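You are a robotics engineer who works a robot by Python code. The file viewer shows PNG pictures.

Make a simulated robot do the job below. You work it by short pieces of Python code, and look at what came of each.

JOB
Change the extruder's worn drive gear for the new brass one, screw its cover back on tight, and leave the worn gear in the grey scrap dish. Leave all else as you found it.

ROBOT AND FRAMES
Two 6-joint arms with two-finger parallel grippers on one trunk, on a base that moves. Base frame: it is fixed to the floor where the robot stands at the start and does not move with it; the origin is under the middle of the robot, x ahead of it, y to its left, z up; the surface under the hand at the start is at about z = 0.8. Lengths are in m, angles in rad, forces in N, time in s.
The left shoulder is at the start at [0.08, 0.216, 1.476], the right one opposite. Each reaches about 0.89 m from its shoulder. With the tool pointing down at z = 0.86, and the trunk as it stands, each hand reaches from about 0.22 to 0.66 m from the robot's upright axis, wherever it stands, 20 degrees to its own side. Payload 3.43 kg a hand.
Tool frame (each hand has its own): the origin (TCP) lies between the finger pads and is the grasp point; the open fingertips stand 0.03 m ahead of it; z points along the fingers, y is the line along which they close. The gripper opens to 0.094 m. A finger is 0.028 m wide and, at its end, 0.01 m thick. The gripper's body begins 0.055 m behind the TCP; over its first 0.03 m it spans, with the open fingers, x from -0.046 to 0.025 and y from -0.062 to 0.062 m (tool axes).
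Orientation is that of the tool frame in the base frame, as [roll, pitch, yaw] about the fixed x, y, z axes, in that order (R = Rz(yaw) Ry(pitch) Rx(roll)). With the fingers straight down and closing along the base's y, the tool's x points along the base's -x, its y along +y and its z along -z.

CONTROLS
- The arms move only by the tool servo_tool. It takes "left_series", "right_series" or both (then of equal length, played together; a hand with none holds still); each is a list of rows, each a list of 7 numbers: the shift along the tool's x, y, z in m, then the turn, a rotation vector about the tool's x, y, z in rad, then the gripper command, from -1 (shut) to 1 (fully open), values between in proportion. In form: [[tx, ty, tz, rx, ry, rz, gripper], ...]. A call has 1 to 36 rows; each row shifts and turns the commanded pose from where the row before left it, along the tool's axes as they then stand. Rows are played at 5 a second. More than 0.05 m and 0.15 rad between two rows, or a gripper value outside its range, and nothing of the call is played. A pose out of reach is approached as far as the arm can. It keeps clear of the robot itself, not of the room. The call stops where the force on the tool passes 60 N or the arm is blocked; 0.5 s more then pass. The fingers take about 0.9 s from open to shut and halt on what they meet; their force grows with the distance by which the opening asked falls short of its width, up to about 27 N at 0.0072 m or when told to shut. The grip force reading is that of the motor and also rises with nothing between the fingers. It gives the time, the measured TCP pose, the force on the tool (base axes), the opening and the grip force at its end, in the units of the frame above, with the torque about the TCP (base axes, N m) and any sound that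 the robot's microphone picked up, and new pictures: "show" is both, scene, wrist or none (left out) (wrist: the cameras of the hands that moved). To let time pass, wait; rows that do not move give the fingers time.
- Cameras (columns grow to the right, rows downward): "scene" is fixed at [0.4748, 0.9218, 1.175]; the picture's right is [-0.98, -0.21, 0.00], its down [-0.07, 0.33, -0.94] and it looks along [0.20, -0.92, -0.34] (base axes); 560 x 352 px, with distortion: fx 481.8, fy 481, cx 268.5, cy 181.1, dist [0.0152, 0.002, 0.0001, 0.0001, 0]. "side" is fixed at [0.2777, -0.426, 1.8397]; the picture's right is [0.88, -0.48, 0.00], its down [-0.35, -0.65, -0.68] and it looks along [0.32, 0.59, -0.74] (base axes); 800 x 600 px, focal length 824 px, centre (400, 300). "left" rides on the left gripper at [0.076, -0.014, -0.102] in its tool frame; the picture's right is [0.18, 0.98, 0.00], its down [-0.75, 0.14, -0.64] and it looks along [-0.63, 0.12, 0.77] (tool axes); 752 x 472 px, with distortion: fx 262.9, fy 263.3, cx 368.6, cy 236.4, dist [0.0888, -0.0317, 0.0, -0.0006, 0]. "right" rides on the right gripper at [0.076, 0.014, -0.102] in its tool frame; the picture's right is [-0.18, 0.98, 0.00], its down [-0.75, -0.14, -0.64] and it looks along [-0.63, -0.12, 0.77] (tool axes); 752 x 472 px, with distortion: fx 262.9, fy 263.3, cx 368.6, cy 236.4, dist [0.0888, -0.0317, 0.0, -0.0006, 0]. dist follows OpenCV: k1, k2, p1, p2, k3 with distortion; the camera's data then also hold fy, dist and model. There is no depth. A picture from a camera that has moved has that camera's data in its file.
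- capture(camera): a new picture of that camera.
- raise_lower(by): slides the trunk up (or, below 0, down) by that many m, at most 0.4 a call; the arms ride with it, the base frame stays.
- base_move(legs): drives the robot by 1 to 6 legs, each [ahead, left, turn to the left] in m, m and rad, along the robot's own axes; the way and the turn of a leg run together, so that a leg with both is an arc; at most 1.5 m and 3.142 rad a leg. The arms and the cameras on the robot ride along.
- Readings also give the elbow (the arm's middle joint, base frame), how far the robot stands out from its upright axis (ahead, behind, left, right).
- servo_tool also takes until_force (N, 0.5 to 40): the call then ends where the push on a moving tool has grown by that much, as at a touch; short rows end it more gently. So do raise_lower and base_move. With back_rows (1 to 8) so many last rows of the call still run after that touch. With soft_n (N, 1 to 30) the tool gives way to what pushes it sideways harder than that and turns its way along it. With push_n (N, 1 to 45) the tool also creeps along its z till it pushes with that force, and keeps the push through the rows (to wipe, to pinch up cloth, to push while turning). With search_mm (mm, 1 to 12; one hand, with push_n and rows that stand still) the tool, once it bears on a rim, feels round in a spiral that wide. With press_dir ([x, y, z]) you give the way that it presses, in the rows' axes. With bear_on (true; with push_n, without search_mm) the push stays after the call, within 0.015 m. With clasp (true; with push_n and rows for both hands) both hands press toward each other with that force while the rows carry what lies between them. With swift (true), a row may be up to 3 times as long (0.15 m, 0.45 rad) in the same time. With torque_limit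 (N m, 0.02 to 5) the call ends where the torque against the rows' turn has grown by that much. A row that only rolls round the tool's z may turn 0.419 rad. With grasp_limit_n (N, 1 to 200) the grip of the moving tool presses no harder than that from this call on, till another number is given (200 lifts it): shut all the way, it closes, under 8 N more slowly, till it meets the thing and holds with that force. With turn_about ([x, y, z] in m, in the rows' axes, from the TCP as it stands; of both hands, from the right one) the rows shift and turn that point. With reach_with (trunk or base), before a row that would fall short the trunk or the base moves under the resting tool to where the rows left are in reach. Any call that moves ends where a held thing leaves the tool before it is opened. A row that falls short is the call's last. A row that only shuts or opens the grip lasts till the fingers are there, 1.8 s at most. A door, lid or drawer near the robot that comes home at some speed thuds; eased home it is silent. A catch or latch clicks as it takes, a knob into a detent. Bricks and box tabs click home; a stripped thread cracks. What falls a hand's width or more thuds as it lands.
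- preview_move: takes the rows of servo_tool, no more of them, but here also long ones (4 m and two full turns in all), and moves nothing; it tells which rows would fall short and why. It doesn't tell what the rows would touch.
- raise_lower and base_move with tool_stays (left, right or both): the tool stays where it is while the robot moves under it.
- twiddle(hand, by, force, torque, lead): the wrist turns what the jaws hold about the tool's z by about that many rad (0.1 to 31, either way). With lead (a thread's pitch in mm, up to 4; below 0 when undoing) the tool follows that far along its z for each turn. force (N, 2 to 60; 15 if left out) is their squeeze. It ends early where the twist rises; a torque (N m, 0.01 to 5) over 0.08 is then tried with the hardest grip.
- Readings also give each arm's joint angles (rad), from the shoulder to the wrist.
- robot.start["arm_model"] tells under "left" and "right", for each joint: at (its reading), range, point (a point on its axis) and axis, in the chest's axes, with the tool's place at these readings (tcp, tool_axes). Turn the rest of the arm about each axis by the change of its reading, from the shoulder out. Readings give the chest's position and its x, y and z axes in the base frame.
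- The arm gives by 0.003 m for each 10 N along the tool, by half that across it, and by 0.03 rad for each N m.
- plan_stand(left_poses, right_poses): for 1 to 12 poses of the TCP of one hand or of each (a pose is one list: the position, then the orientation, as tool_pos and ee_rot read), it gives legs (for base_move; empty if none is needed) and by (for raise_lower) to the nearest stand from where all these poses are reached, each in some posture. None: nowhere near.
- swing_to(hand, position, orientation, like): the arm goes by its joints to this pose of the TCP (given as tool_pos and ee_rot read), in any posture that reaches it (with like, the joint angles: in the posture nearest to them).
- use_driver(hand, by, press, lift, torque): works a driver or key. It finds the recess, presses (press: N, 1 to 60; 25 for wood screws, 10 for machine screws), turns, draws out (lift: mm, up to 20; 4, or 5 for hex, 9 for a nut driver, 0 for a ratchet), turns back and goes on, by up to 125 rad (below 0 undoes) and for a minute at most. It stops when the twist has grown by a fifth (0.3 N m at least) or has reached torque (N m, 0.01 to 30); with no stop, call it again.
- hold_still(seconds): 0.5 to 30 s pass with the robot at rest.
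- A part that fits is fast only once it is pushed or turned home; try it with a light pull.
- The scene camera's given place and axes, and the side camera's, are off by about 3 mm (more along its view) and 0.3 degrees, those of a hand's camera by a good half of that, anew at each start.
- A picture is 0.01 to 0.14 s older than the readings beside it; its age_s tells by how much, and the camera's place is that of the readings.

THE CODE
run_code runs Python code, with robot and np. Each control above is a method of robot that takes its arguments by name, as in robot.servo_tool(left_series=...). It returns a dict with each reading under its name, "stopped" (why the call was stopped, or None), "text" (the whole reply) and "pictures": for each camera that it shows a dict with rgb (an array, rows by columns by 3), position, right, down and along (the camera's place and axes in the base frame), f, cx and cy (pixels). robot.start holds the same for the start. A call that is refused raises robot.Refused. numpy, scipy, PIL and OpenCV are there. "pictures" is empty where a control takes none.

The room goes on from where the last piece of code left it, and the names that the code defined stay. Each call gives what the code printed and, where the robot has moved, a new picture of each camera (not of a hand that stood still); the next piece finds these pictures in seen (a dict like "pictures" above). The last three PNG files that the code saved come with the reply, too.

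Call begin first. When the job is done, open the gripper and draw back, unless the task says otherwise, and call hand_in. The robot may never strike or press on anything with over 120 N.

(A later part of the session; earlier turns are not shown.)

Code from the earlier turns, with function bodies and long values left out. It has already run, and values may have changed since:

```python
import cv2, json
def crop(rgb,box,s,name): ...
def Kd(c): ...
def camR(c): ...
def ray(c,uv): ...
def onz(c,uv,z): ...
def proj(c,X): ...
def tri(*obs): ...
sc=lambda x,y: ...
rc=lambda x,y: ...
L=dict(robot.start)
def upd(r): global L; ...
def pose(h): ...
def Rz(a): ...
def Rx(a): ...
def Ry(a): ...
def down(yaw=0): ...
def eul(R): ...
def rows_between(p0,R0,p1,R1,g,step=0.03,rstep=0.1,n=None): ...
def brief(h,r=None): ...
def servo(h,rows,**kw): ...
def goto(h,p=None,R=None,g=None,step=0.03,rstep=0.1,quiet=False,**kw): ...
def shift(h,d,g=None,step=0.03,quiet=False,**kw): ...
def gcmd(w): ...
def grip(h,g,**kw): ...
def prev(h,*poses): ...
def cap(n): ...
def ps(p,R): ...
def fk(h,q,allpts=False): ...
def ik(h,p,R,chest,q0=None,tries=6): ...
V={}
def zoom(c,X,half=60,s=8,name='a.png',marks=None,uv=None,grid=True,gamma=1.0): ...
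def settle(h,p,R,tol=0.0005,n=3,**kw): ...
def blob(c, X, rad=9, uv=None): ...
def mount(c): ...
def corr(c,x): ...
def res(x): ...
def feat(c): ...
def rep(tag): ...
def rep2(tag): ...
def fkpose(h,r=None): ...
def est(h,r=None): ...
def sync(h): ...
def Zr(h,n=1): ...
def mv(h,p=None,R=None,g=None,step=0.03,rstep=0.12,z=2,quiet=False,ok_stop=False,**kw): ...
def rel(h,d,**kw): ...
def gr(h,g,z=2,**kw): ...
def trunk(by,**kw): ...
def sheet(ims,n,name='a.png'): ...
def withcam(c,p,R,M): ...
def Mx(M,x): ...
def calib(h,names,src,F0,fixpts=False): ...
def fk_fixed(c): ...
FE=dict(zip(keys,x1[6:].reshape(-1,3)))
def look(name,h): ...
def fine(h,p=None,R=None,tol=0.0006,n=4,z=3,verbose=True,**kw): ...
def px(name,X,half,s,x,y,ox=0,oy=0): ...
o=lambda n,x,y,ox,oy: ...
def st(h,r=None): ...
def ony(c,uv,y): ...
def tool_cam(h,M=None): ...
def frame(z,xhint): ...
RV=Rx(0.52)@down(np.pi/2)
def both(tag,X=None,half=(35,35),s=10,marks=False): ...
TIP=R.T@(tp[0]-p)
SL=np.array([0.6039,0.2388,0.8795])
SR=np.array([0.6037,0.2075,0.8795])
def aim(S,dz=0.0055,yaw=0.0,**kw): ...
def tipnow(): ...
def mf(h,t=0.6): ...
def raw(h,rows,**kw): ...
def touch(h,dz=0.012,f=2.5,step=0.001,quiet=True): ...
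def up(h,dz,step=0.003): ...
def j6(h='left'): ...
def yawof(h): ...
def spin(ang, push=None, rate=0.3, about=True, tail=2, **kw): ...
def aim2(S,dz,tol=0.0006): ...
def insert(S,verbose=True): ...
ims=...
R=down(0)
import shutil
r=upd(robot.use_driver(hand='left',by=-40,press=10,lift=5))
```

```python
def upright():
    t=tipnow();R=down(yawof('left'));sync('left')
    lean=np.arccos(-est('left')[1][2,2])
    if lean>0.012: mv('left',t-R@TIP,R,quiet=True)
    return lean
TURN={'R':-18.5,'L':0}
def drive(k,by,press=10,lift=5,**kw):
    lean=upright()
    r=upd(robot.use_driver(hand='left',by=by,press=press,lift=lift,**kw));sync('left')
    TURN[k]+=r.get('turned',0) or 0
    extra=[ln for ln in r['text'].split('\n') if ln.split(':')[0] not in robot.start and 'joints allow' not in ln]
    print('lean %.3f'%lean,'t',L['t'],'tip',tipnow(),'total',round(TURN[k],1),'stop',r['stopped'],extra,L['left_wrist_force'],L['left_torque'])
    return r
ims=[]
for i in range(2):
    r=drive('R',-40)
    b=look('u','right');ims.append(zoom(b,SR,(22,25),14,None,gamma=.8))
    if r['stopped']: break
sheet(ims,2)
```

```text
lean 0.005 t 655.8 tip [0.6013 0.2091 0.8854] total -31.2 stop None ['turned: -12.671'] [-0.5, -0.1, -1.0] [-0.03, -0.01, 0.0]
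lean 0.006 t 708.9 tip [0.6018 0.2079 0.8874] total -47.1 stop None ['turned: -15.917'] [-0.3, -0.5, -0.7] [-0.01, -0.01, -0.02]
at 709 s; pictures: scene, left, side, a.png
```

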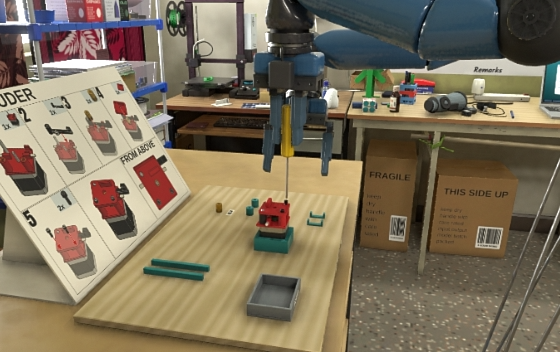

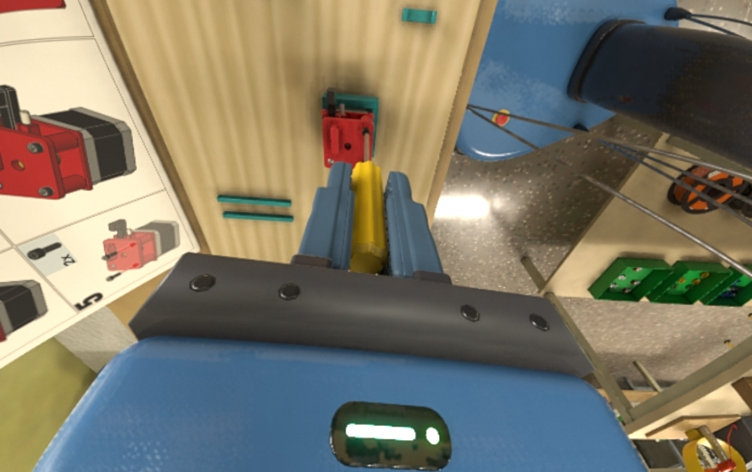

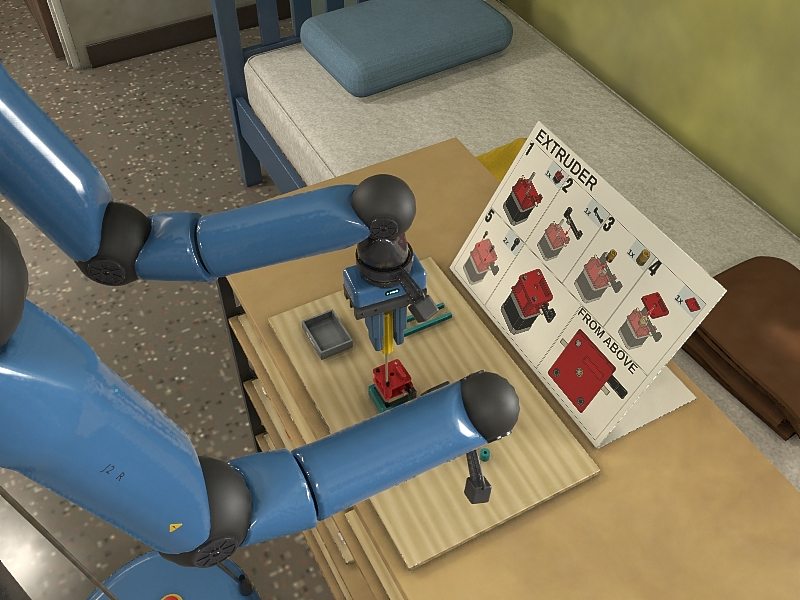

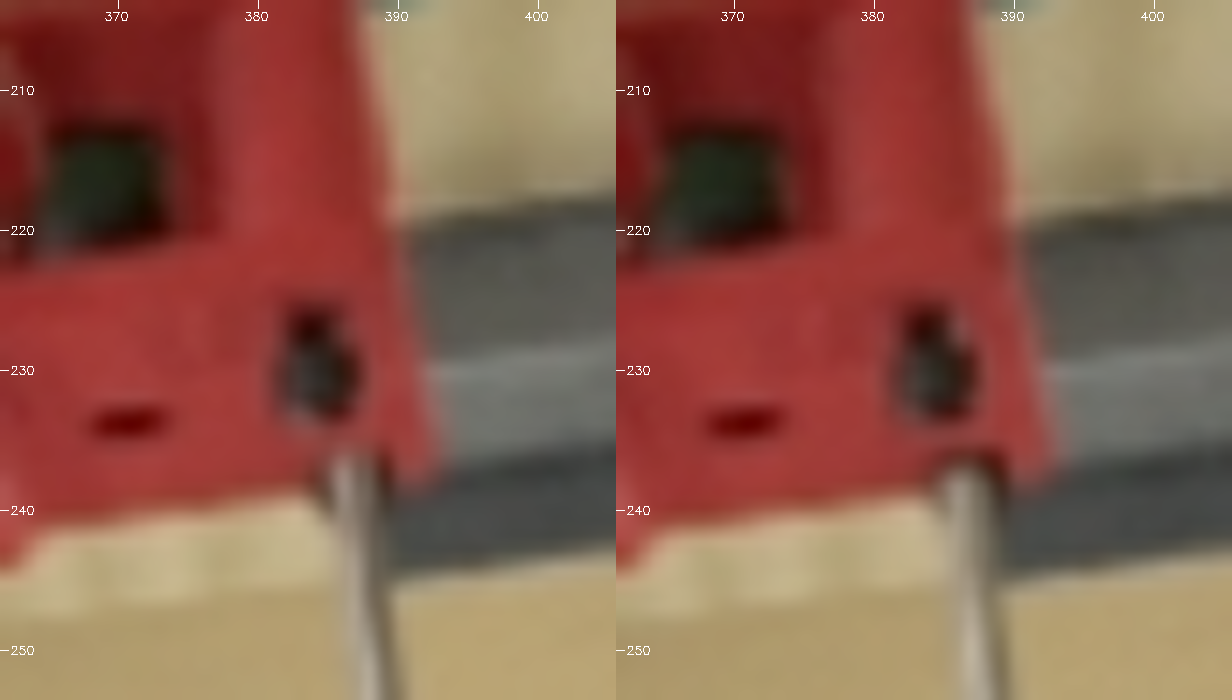

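```python
up('left',0.004)
R=down(0);fine('left',np.array([0.6025,0.2398,0.8895])-R@TIP,R)
fine('left',np.array([0.6025,0.2398,0.8845])-R@TIP,R)
both('s11',SL,(22,25),14,True);
```

```text
left t 714.1 p [0.6021 0.2396 1.0128] cmd-p [-0.1  0.3  0.4] rot [ 3.14  -0.005  3.138] F [0.9, 1.0, -0.4] T [-0.01, 0.06, -0.01] open 0.019 gf 26.5 stop None
left t 715.0 p [0.6021 0.2396 1.0081] cmd-p [-0.1  0.3 -0. ] rot [ 3.14  -0.005  3.138] F [0.6, 0.5, 0.8] T [-0.03, 0.01, 0.0] open 0.019 gf 26.1 stop None
tip [0.6021 0.2398 0.8845]
at 715 s; pictures: scene, left, side, a.png
```

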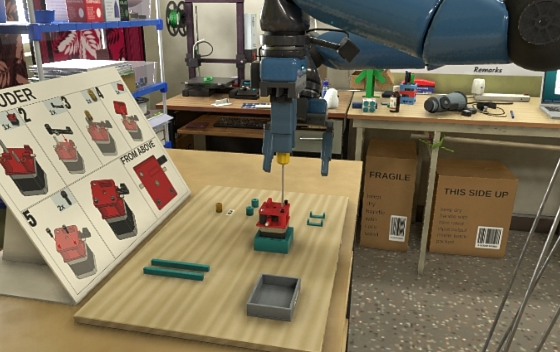

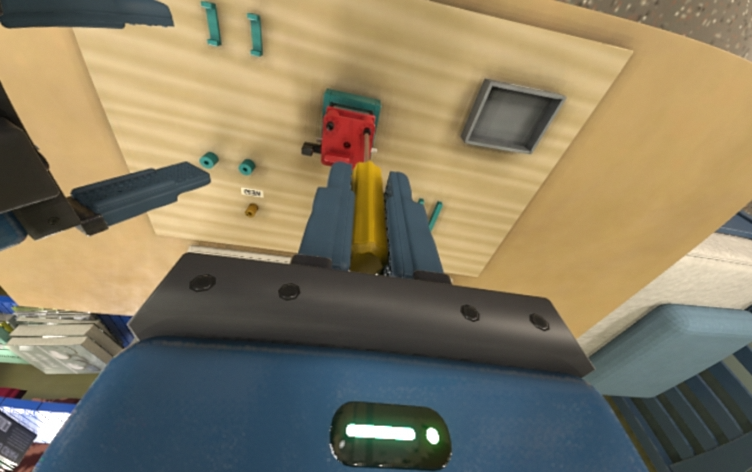

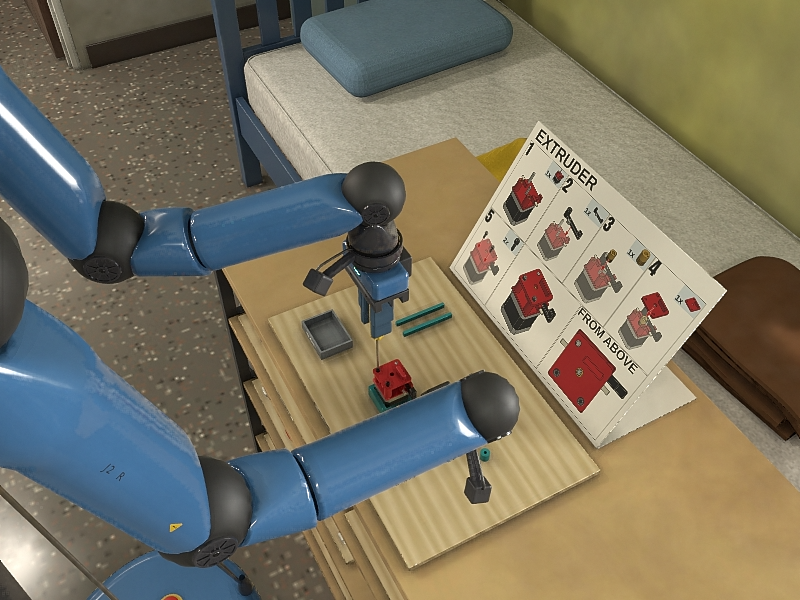

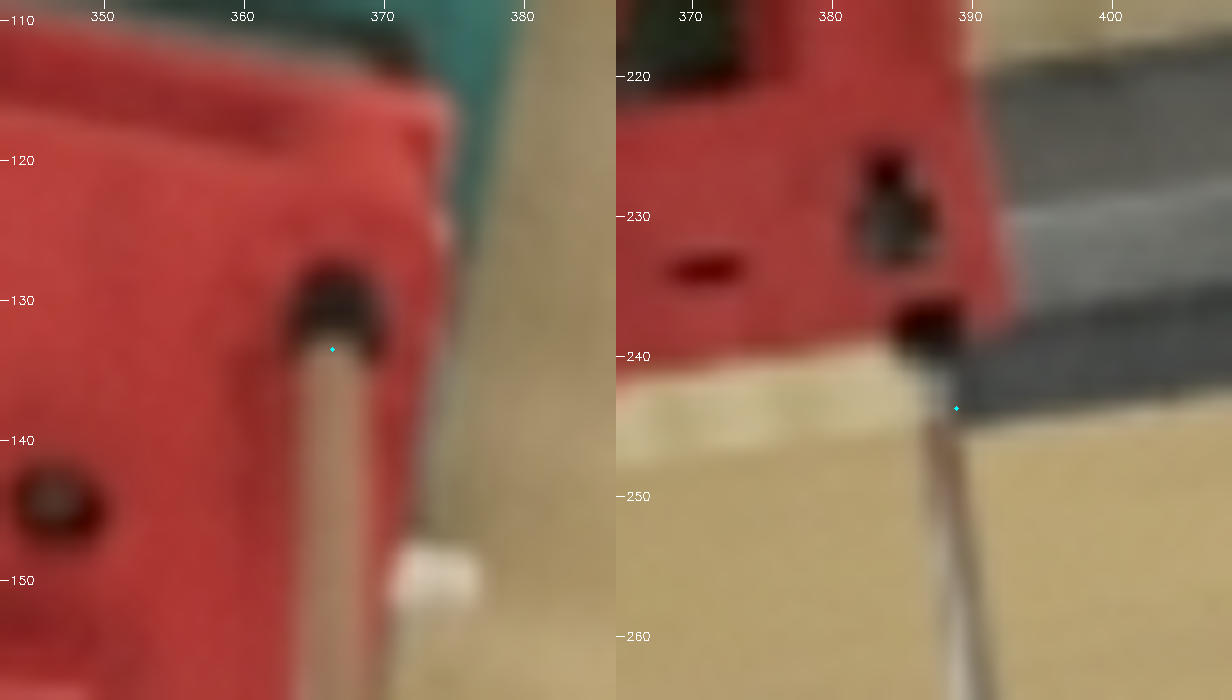

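```python
ims=[]
for i in range(3):
    r=drive('L',-40)
    b=look('u','right');ims.append(zoom(b,SL,(16,22),14,None,gamma=.8))
    if r['stopped']: break
sheet(ims,3)
```

```text
lean 0.005 t 775.0 tip [0.6027 0.2395 0.8847] total -13.6 stop None ['turned: -13.579'] [-1.1, 0.2, -0.3] [0.02, 0.0, 0.0]
lean 0.014 t 823.8 tip [0.6032 0.2389 0.885 ] total -15.5 stop None ['turned: -1.92'] [-0.3, 0.5, -0.8] [-0.03, -0.01, 0.0]
lean 0.012 t 871.6 tip [0.6012 0.2397 0.8853] total -32.9 stop None ['turned: -17.418'] [0.3, -0.7, -0.9] [-0.01, 0.01, 0.0]
at 872 s; pictures: scene, left, side, a.png
```

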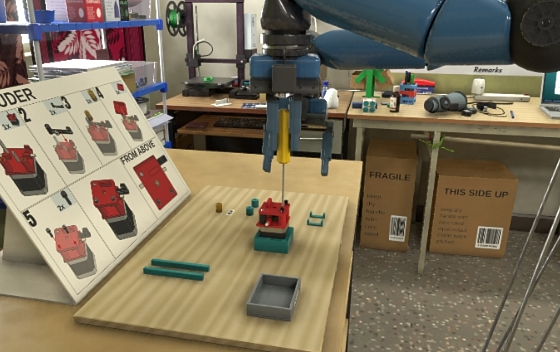

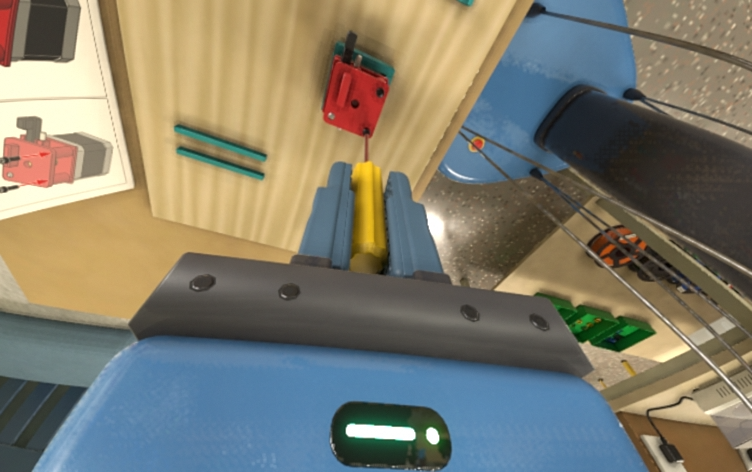

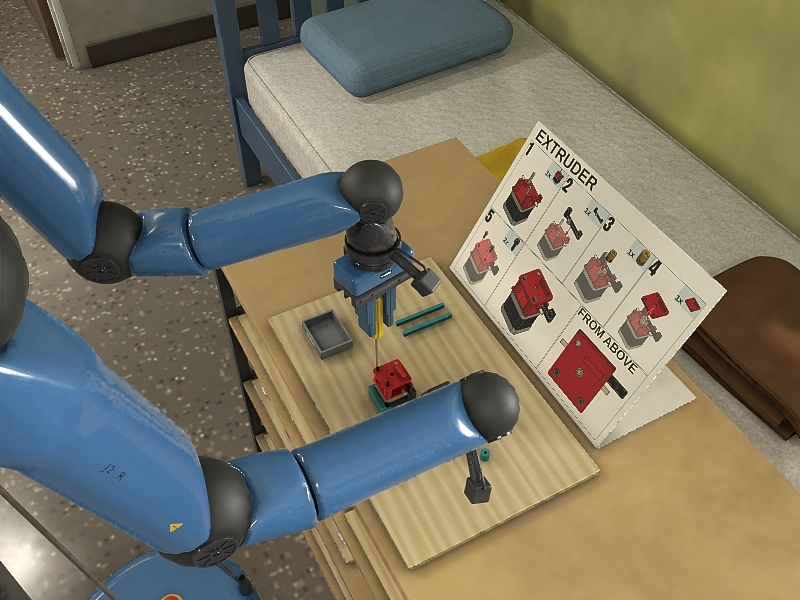

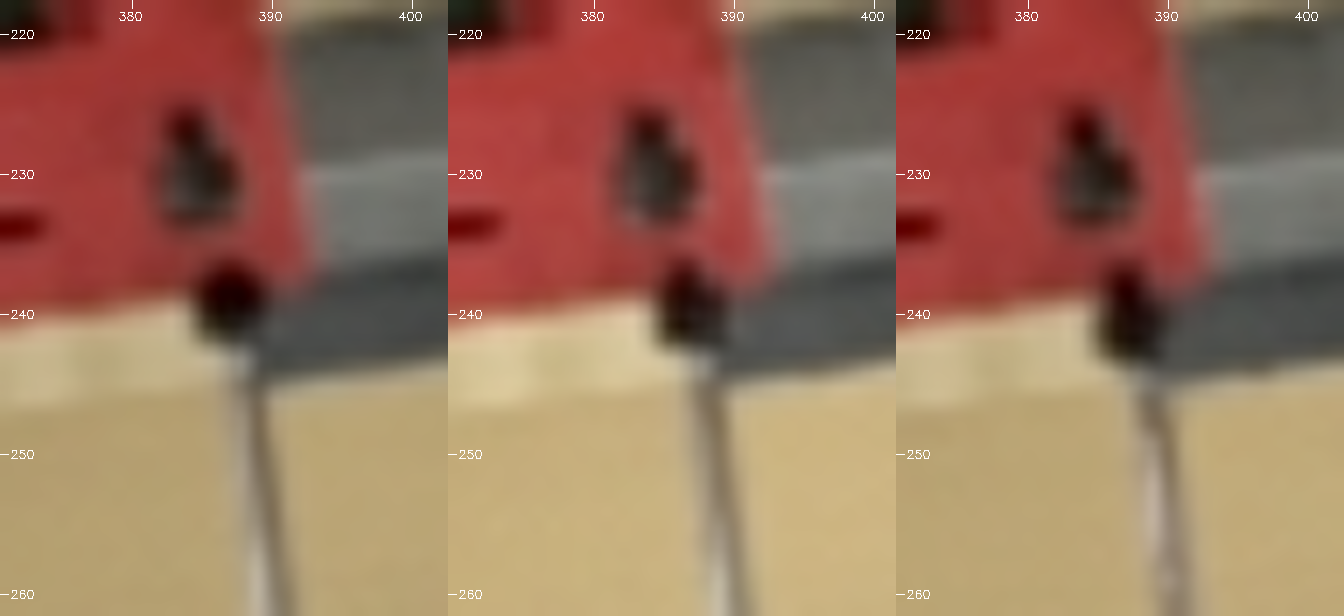

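```python
up('left',0.002)
r=drive('L',-13)
b=look('u','right');i0=zoom(b,SL,(16,22),14,'b.png',gamma=.8)
up('left',0.012)
mv('left',[0.56,0.46,1.02],down(0),quiet=True)
mv('right',[0.605,0.16,0.905],RV,z=3)
b=look('v1','right');zoom(b,[0.612,0.22,0.875],(45,40),12,'a.png',gamma=.8)
```

```text
lean 0.011 t 920.2 tip [0.6028 0.2392 0.887 ] total -36.4 stop None ['turned: -3.508'] [0.0, -1.2, -0.5] [-0.01, 0.02, 0.02]
b.png origin 370 218 scale 14
right t 927.1 p [0.6047 0.1581 0.9061] cmd-p [ 0.3  1.9 -1.1] rot [ 3.139  0.521 -1.567] F [-0.2, 0.2, 0.2] T [-0.05, -0.02, -0.05] open 0.0935 gf 0.0 stop None
   > right_mean force: [0.14, 0.78, -0.52]
a.png origin 320 179 scale 12
at 927 s; pictures: scene, right, left, side, b.png, a.png
```

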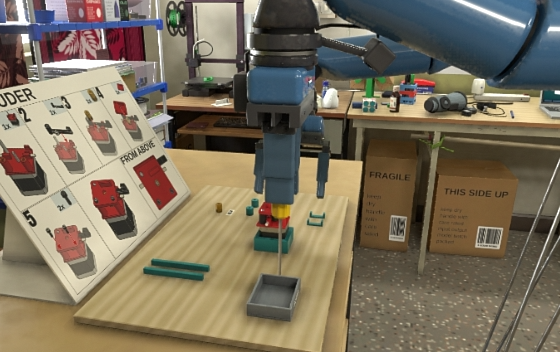

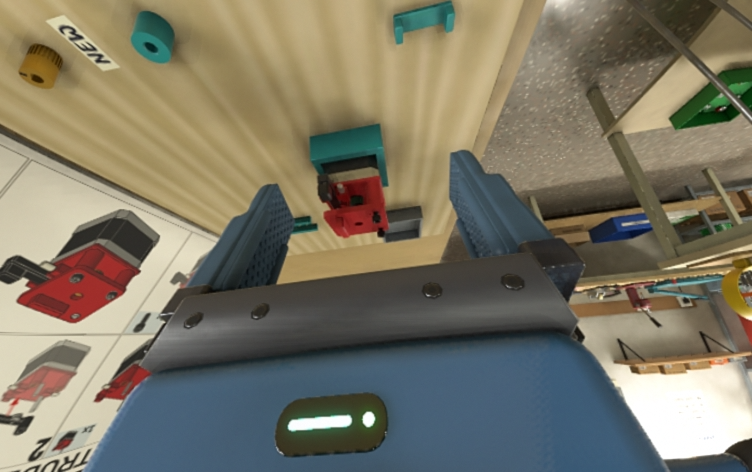

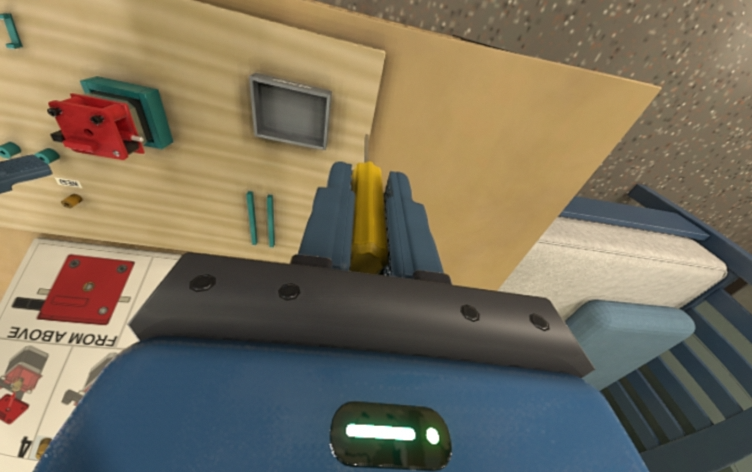

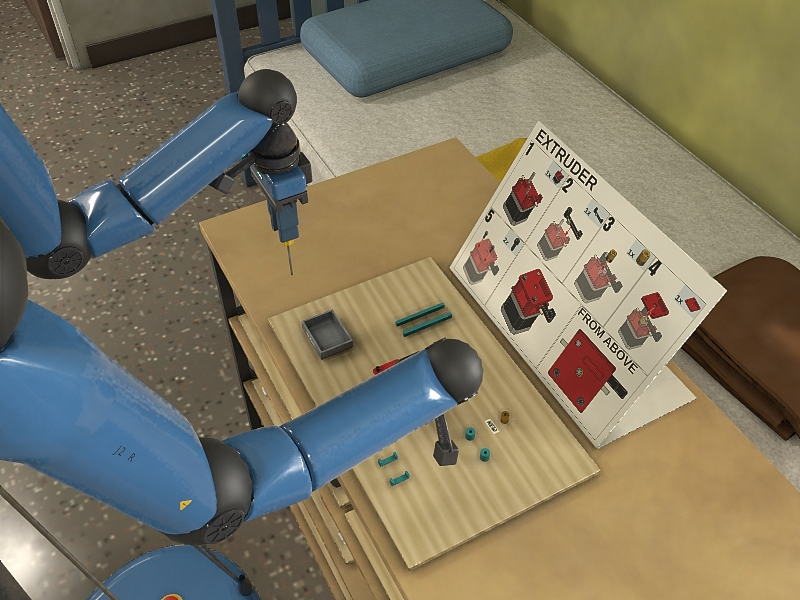

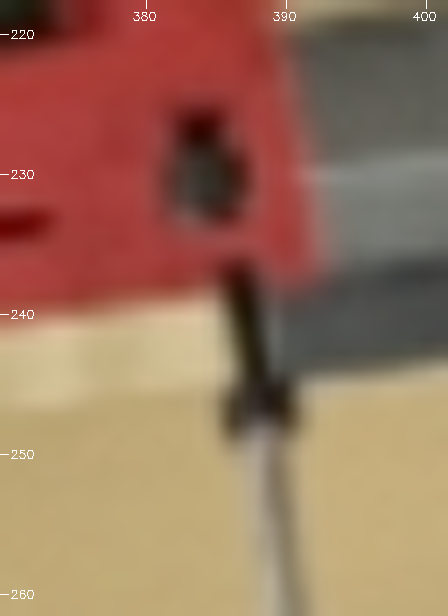

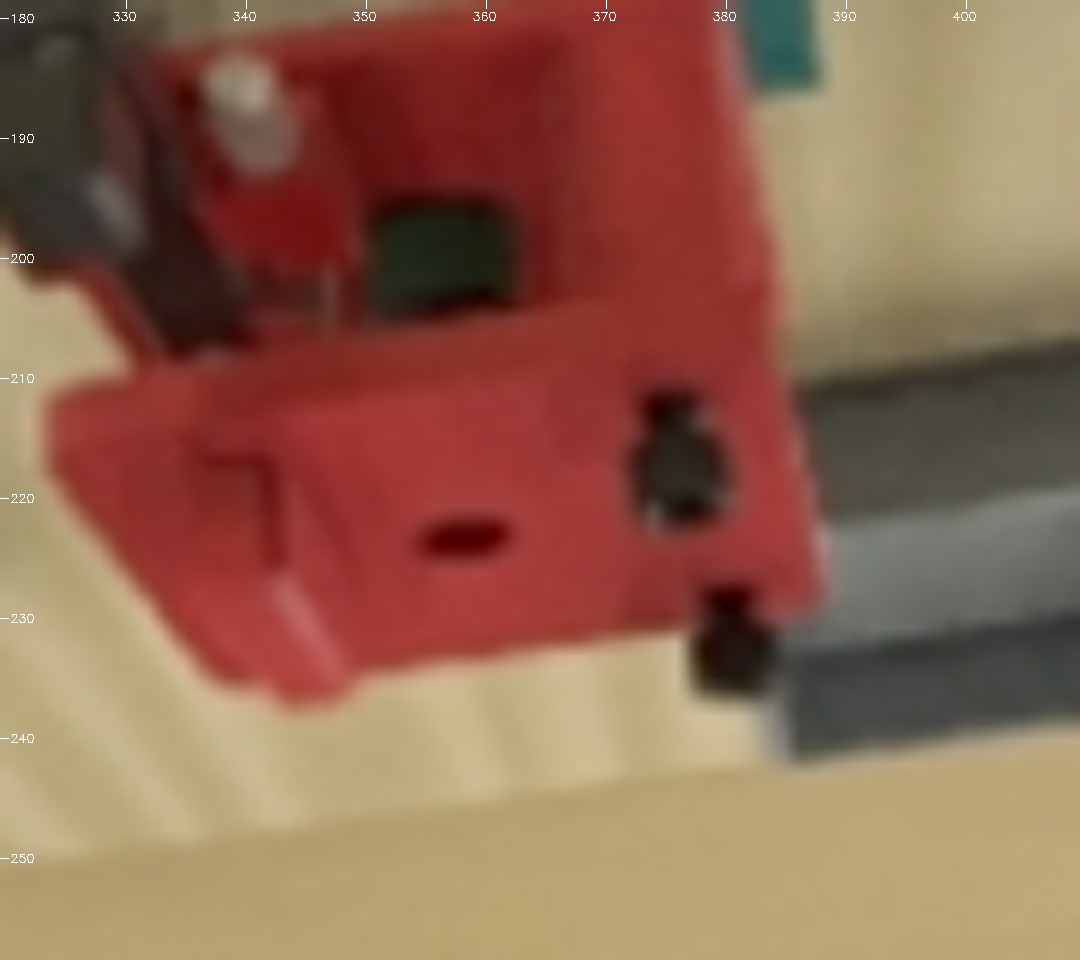

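```python
mv('right',[0.62,0.17,0.94],RV,quiet=True)
mv('right',[0.633,0.23,0.935],down(np.pi/2),quiet=True,z=4);a=look('c1','right')
mv('right',[0.633,0.216,0.935],down(0),quiet=True,z=4);b=look('c2','right')
mv('right',[0.633,0.205,0.935],down(-np.pi/2),quiet=True,z=4);c=look('c3','right')
CC=np.array([0.622,0.222,0.876])
sheet([zoom(x,CC,(42,48),6,None) for x in (a,b,c)],3)
for x in (a,b,c): print([None if blob(x,FE[k]) is None else (blob(x,FE[k])-proj(x,FE[k])).round(1) for k in ('c','pin')])
```

```text
[array([ 1.8, -0.3]), array([ 1.9, -0.4])]
[array([-0.4, -3.6]), array([-0.5, -3.1])]
[array([-2.2, -0.9]), array([-2.2, -0.9])]
at 937 s; pictures: scene, right, side, a.png
```

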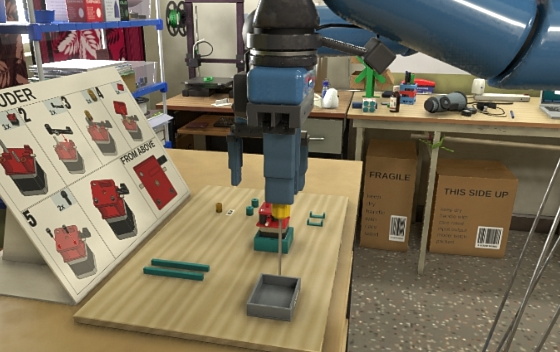

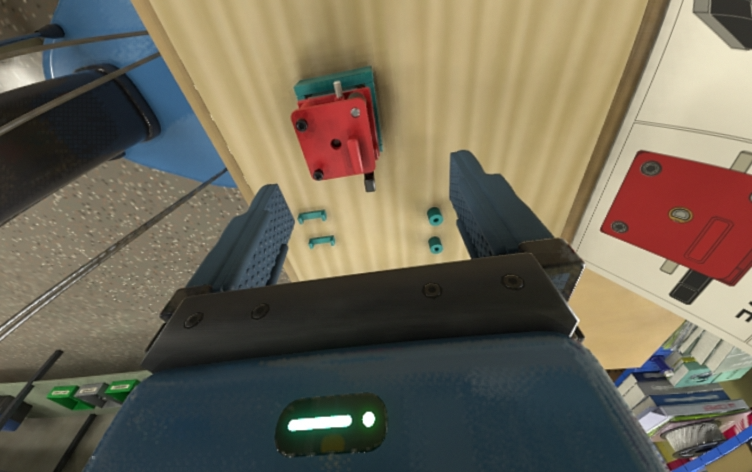

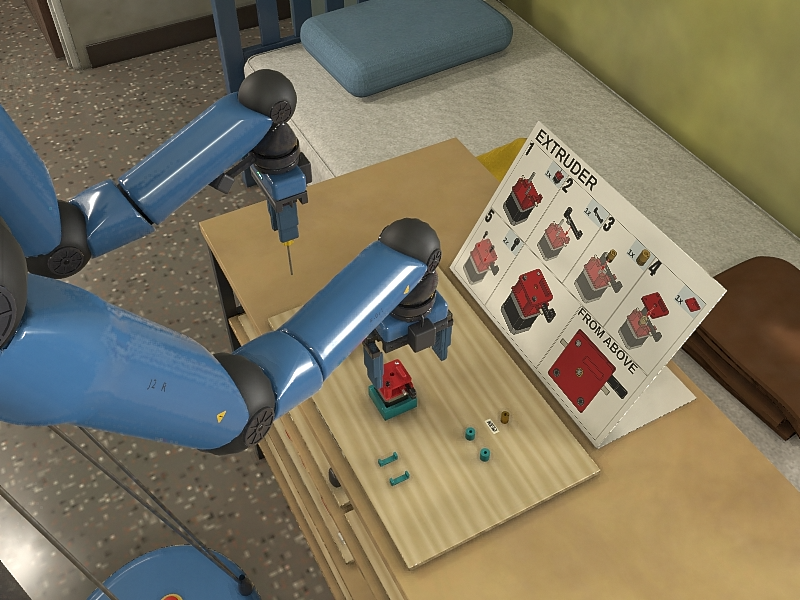

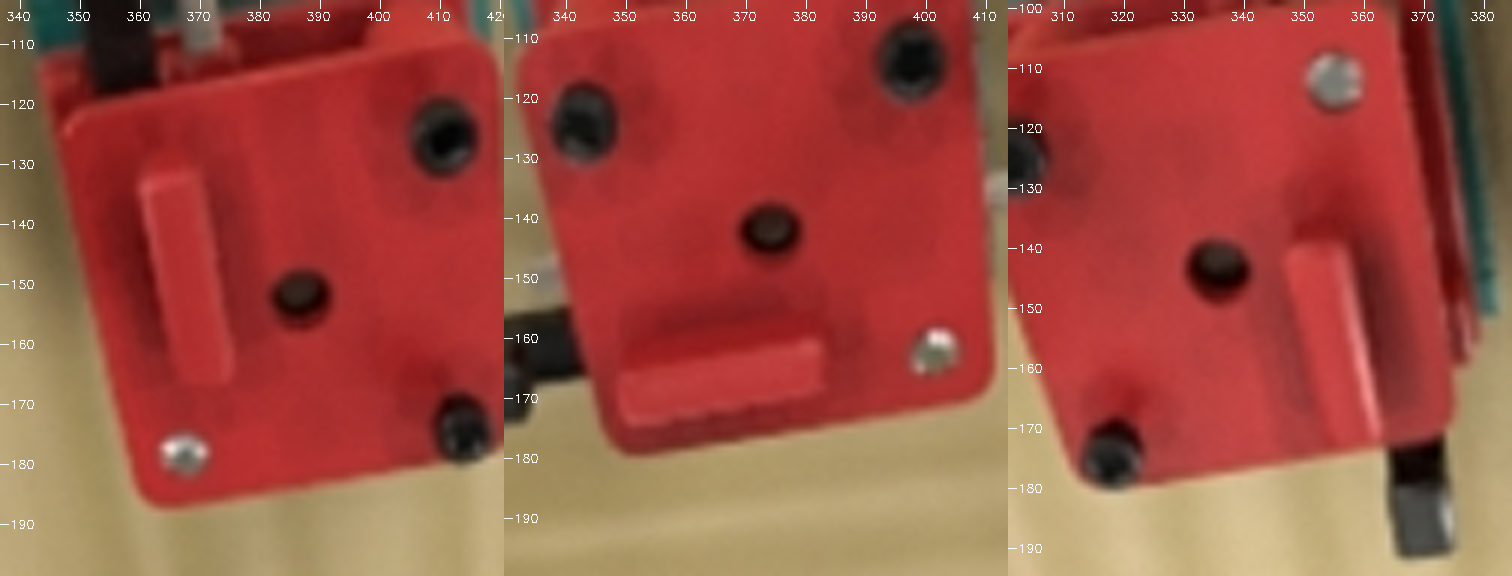

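```python
a,b,c=V['c1'],V['c2'],V['c3']
cs=[tri((a,(360.3,132.5)),(b,(350.3,174.5)),(c,(362.7,172))),tri((a,(369.3,130.7)),(b,(348.7,166)),(c,(354,173.5))),tri((a,(366,167.5)),(b,(383,169)),(c,(356.3,139))),tri((a,(375.5,166)),(b,(382.3,160.3)),(c,(347,140.5)))]
for x in cs: print(x)
RIB=np.mean([x[0] for x in cs],0);print('rib',RIB)
F2={k:tri(*[(x,blob(x,FE[k])) for x in (a,b,c)]) for k in ('c','pin')};print(F2)
ims=[zoom(V[n],[0.735,0.355,0.82],(60,60),5,None) for n in ('t1l','t0l','s11l')]
sheet(ims,3)
```

```text
(array([0.6311, 0.2064, 0.8824]), [0.2, 0.3, 0.21])
(array([0.6256, 0.2065, 0.8823]), [0.16, 0.15, 0.03])
(array([0.6315, 0.2276, 0.8827]), [0.51, 0.59, 0.12])
(array([0.6257, 0.2278, 0.8827]), [0.35, 0.41, 0.32])
rib [0.6285 0.2171 0.8825]
{'c': (array([0.6173, 0.2242, 0.8733]), [0.37, 0.37, 0.03]), 'pin': (array([0.633 , 0.2395, 0.8742]), [0.29, 0.38, 0.11])}
at 937 s; pictures: a.png
```

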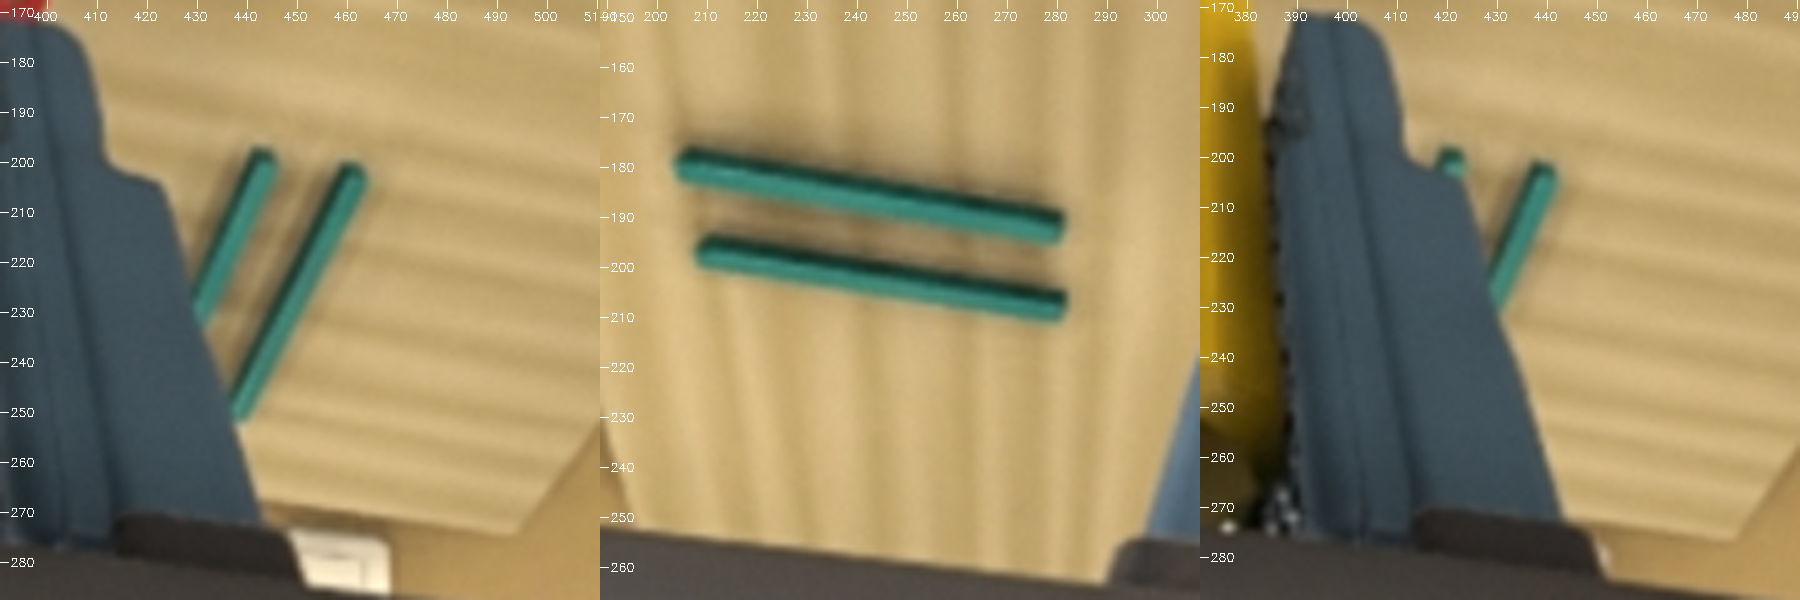

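```python
mv('right',[0.6,0.12,0.95],down(-np.pi/2),quiet=True)
mv('left',[0.68,0.43,0.98],down(0),quiet=True,z=4);a=look('rl1','left')
mv('left',[0.70,0.33,0.98],down(-1.2),quiet=True,z=4);b=look('rl2','left')
mv('left',[0.60,0.43,1.0],down(0),quiet=True,z=4);c=look('rl3','left')
sheet([zoom(x,[0.715,0.345,0.82],(55,55),6,None) for x in (a,b)],2)
```

```text
at 947 s; pictures: scene, right, left, side, a.png
```

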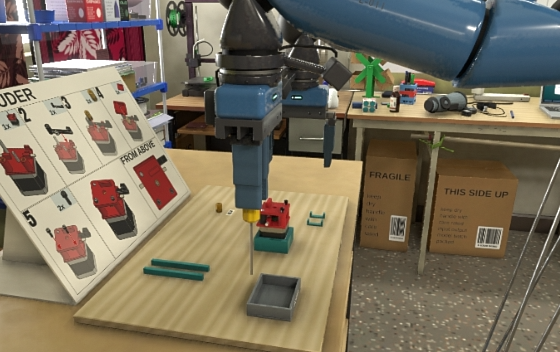

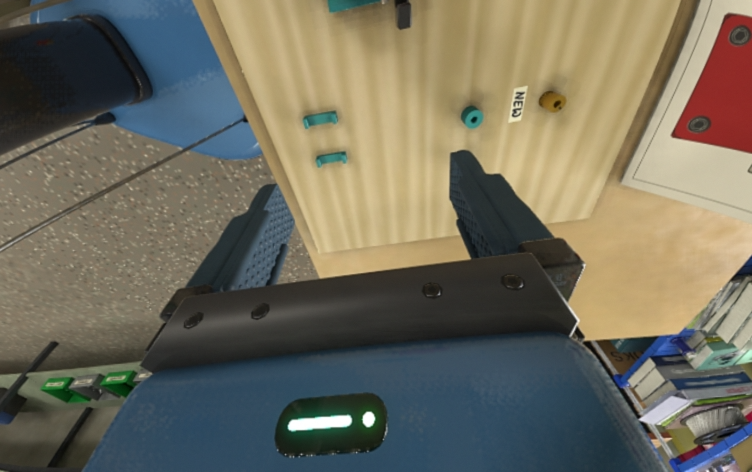

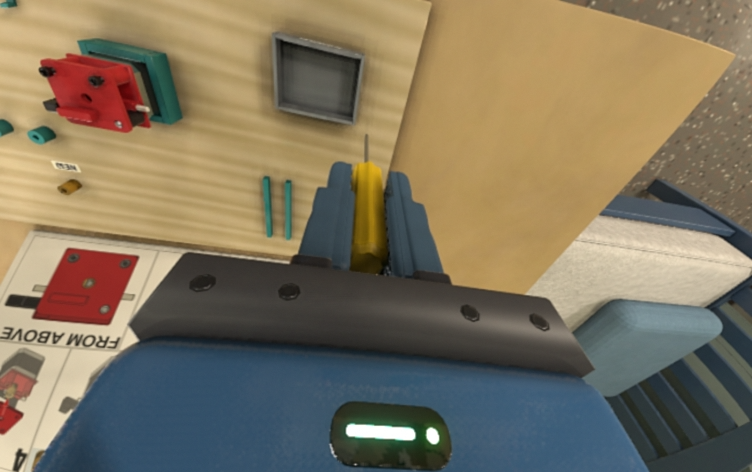

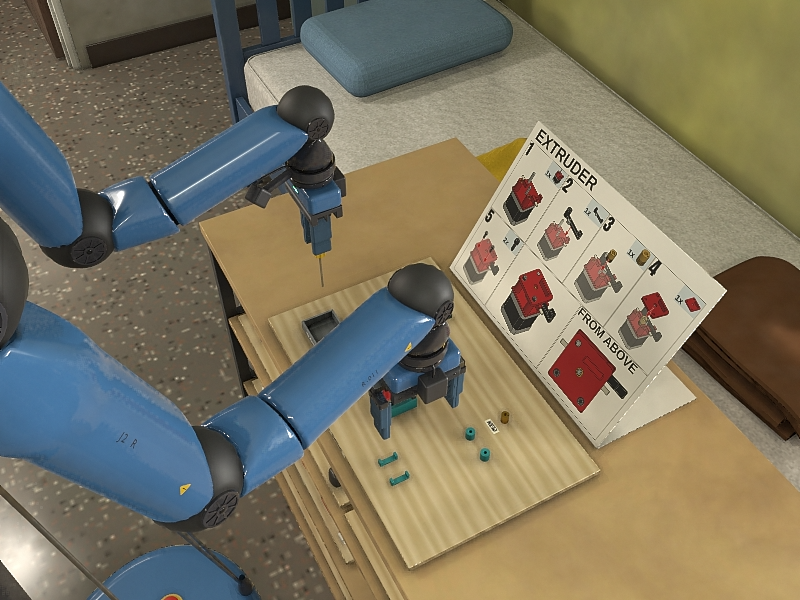

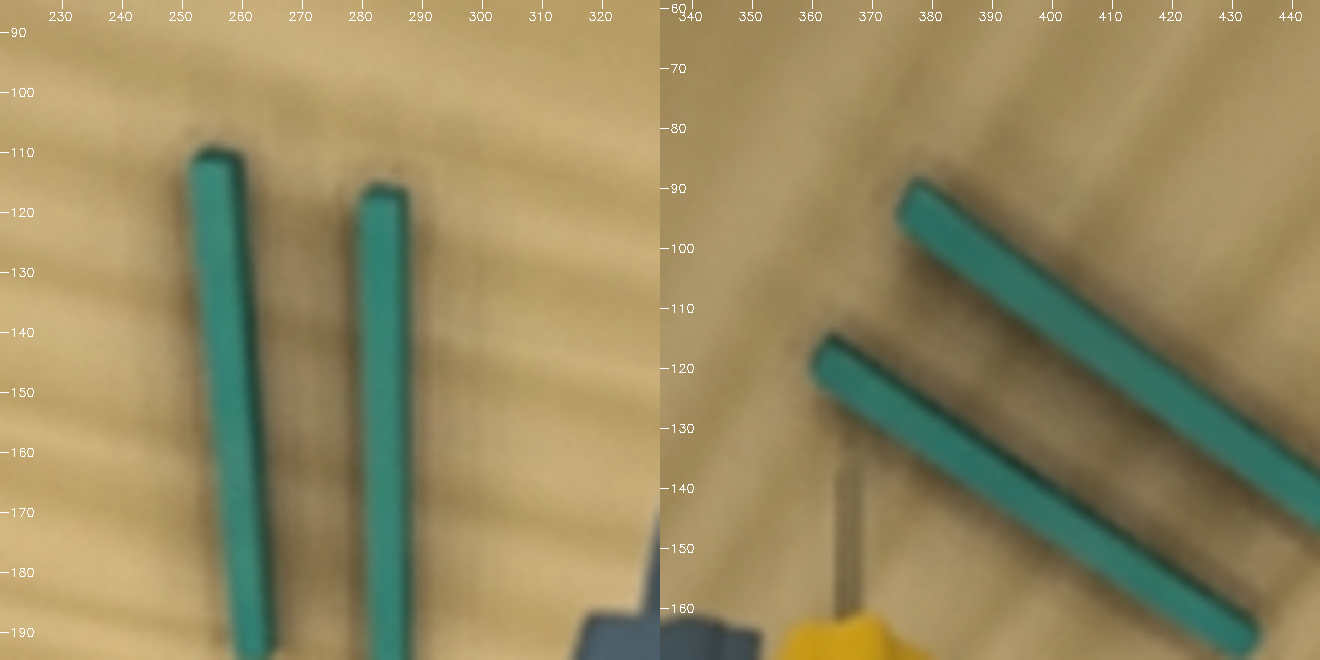

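```python
a,b,c=V['rl1'],V['rl2'],V['rl3']
print(tri((a,(254.8,111)),(b,(361.3,118))),tri((a,(282.8,117.3)),(b,(376,92))))
print(tri((a,(262,194.5)),(b,(433,166))))
for uv in [(273,33),(366,57),(353,124),(276,110)]: print('dish',onz(c,uv,0.828))
ch=np.array(L['chest position'])
RP=frame([0.9,0.1,-0.35],[0,0,-1.])
print(RP,ik('left',np.array([0.58,0.62,1.1]),RP,ch,tries=3))
for z in (1.5,1.45,1.4,1.35,1.3,1.25):
    ch=np.array([0.111,0.2,z])
    print(z,[ (lambda s:s[0][[2,4]].round(2).tolist() if s else None)(ik('right',np.array(p),down(-np.pi/2),ch,tries=1,q0=[-.5,.5,0,1,0,-1.5,2])) for p in ([0.6285,0.217,0.905],[0.6285,0.217,0.935],[0.68,0.29,0.92],[0.715,0.34,0.89],[0.715,0.34,0.852],[0.747,0.114,0.845],[0.58,0.385,0.86])])
```

```text
(array([0.6953, 0.3258, 0.8116]), [0.35, 0.35]) (array([0.6953, 0.3516, 0.8125]), [0.49, 0.49])
(array([0.7865, 0.3256, 0.8125]), [0.13, 0.13])
dish [0.5549 0.3469 0.828 ]
dish [0.5557 0.4227 0.828 ]
dish [0.6101 0.4194 0.828 ]
dish [0.6119 0.3461 0.828 ]
[[-0.3583 -0.1104  0.927 ]
 [-0.0398  0.9939  0.103 ]
 [-0.9328  0.     -0.3605]] [array([ 0.751 , -0.2326,  2.0205,  0.8262, -0.8598, -0.8787])]
1.5 [[1.01, -1.44], [1.14, -1.55], None, None, None, None, None]
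1.45 [[1.21, -1.62], [1.31, -1.71], [0.72, -1.44], None, None, None, [0.47, -1.22]]
1.4 [[1.37, -1.77], [1.44, -1.86], [0.95, -1.63], None, None, [0.62, -1.35], [0.84, -1.48]]
1.35 [[1.49, -1.92], [1.55, -2.0], [1.1, -1.78], [0.32, -1.36], None, [0.89, -1.56], [1.04, -1.65]]
1.3 [None, None, [1.2, -1.92], [0.68, -1.62], [0.47, -1.45], [1.07, -1.73], [1.18, -1.81]]
1.25 [None, None, None, [0.83, -1.77], [0.72, -1.66], [1.19, -1.87], [1.29, -1.94]]
at 947 s; pictures: none, as the robot has not moved
```

```python
RP=Ry(-0.7)@down(0);print(RP[:,2])
mv('left',[0.60,0.56,1.12],RP)
mv('right',[0.62,0.10,1.03],down(-np.pi/2),quiet=True)
r=upd(robot.base_move(legs=[[0,0.1,0]]));sync('left');sync('right');print(r['stopped'],L['robot x, y, heading'],L['chest position'])
trunk(-0.11);sync('left');sync('right')
ch=np.array(L['chest position'])
print([ (lambda s:s[0][[2,4]].round(2).tolist() if s else None)(ik('right',np.array(p),down(-np.pi/2),ch,tries=1,q0=[-.5,.5,0,1,0,-1.5,2])) for p in ([0.6285,0.217,0.905],[0.6285,0.217,0.935],[0.68,0.29,0.92],[0.715,0.34,0.89],[0.715,0.334,0.85],[0.747,0.114,0.845],[0.58,0.385,0.86])])
```

```text
[ 0.6442  0.     -0.7648]
left t 948.9 p [0.5997 0.5604 1.1188] cmd-p [ 0.3 -0.4  1.2] rot [3.139 0.693 3.139] F [-1.0, 0.2, 0.0] T [0.01, 0.04, -0.01] open 0.019 gf 26.8 stop None
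   > left_mean force: [-0.09, -0.08, -0.19]
None [0.1131, 0.3025, -0.001] [0.1118, 0.3027, 1.5025]
left t 953.9 p [0.6006 0.6628 1.0105] cmd-p [-2.   2.3 -2.2] rot [3.14  0.694 3.14 ] F [-0.4, 1.0, -0.8] T [-0.02, 0.03, -0.03] open 0.019 gf 25.9 stop None
right t 953.9 p [0.6229 0.198  0.9228] cmd-p [-1.7  2.2 -1.4] rot [ 3.141 -0.003  1.576] F [-0.8, -0.4, 0.6] T [0.0, 0.03, 0.0] open 0.0935 gf 0.2 stop None
chest [0.1135, 0.3, 1.394]
[[1.56, -1.85], [1.63, -1.94], [1.26, -1.78], [0.82, -1.53], [0.61, -1.37], [0.83, -1.46], [1.28, -1.66]]
at 954 s; pictures: scene, right, left, side
```

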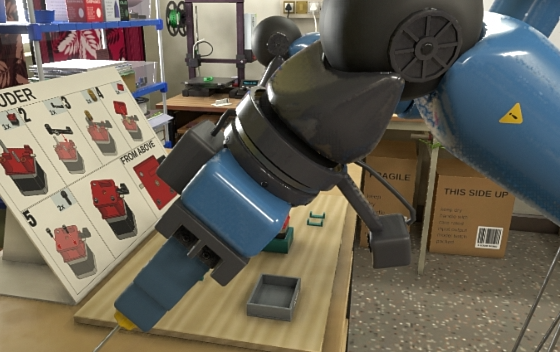

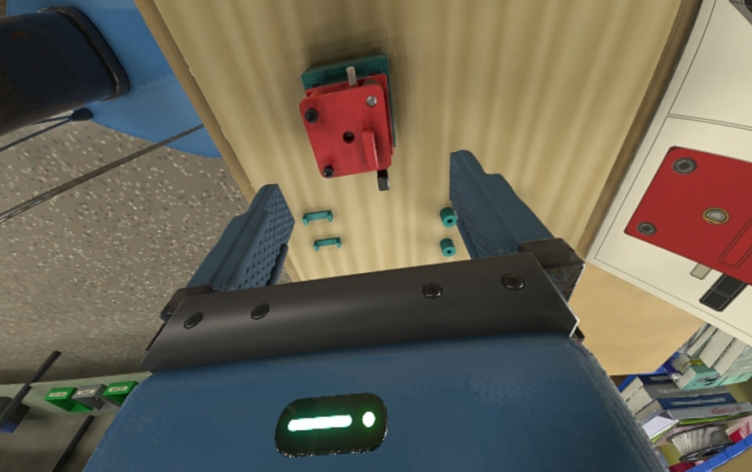

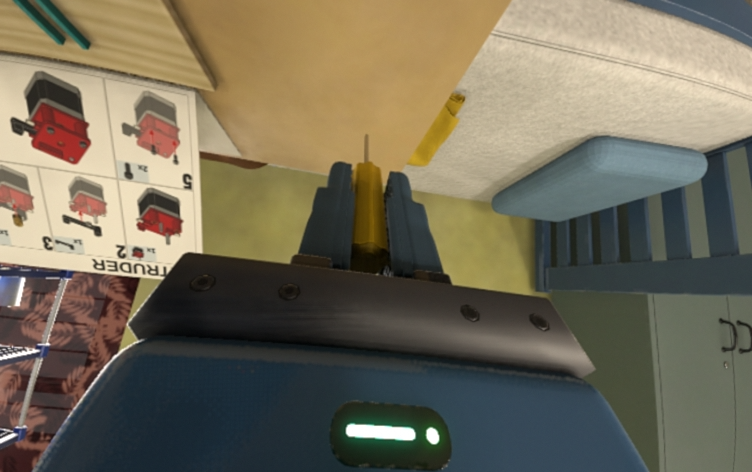

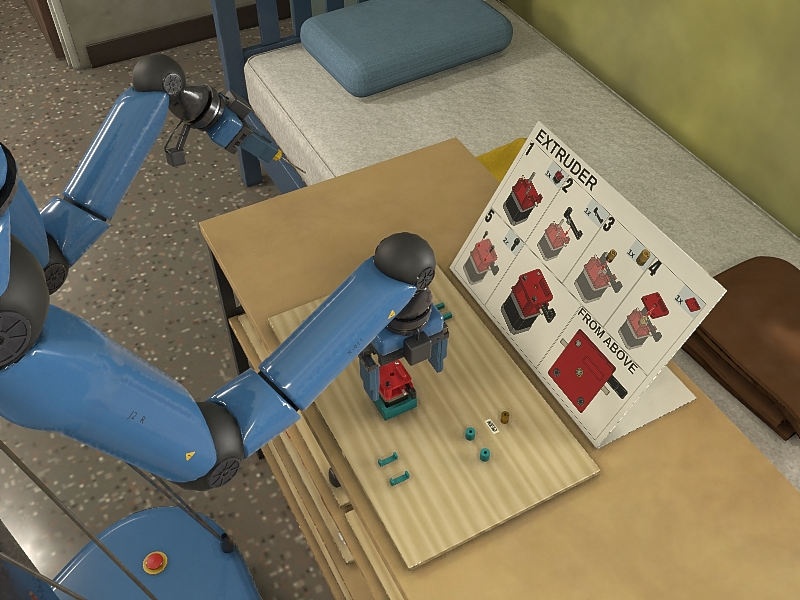

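```python
RC=down(-np.pi/2)
FC={'c':np.array([0.6173,0.2242,0.8738]),'pin':np.array([0.633,0.2395,0.8745])}
def visoff(c,F):
    # where the features appear (by this picture's FK pose) minus their model place, on their own planes
    d=[]
    for k,X in F.items():
        uv=blob(c,X)
        if uv is not None: d.append(onz(c,uv,X[2])-X)
    return np.array(d)
def ortho(c,z,ctr,half=0.035,res=0.0001):
    n=int(2*half/res);g=(np.arange(n)-n/2+.5)*res
    X,Y=np.meshgrid(-g,-g,indexing='ij')  # up = +x, left = +y
    Pn=np.c_[(X+ctr[0]).ravel(),(Y+ctr[1]).ravel(),np.full(n*n,z)]
    uv=proj(c,Pn).astype(np.float32).reshape(n,n,2)
    return cv2.remap(c['rgb'],uv[...,0],uv[...,1],cv2.INTER_CUBIC)
fine('right',[0.6285,0.2171,0.925],RC,z=3)
gr('right',gcmd(0.018),z=4)
c=look('k1','right');print(visoff(c,FC)*1000,est('right')[0])
zoom(c,[0.625,0.222,0.876],(60,60),8,'a.png',marks=[RIB])
```

```text
right t 958.8 p [0.6285 0.2164 0.9251] cmd-p [-0.   0.7 -0.1] rot [-3.141 -0.002  1.571] F [0.4, 0.6, 0.9] T [0.01, 0.01, -0.02] open 0.0935 gf 0.0 stop None
right t 961.0 p [0.6282 0.2163 0.9246] cmd-p [0.3 0.8 0.4] rot [-3.139 -0.001  1.571] F [-0.4, 0.5, 0.0] T [0.0, -0.01, -0.01] open 0.0174 gf 0.0 stop None
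   > right_mean force: [0.1, -0.01, 0.09]
[[ 1.3589 -0.0408  0.    ]
 [ 1.3457  0.0417  0.    ]] [0.6282 0.2163 0.9246]
a.png origin 298 109 scale 8
at 961 s; pictures: scene, right, side, a.png
```

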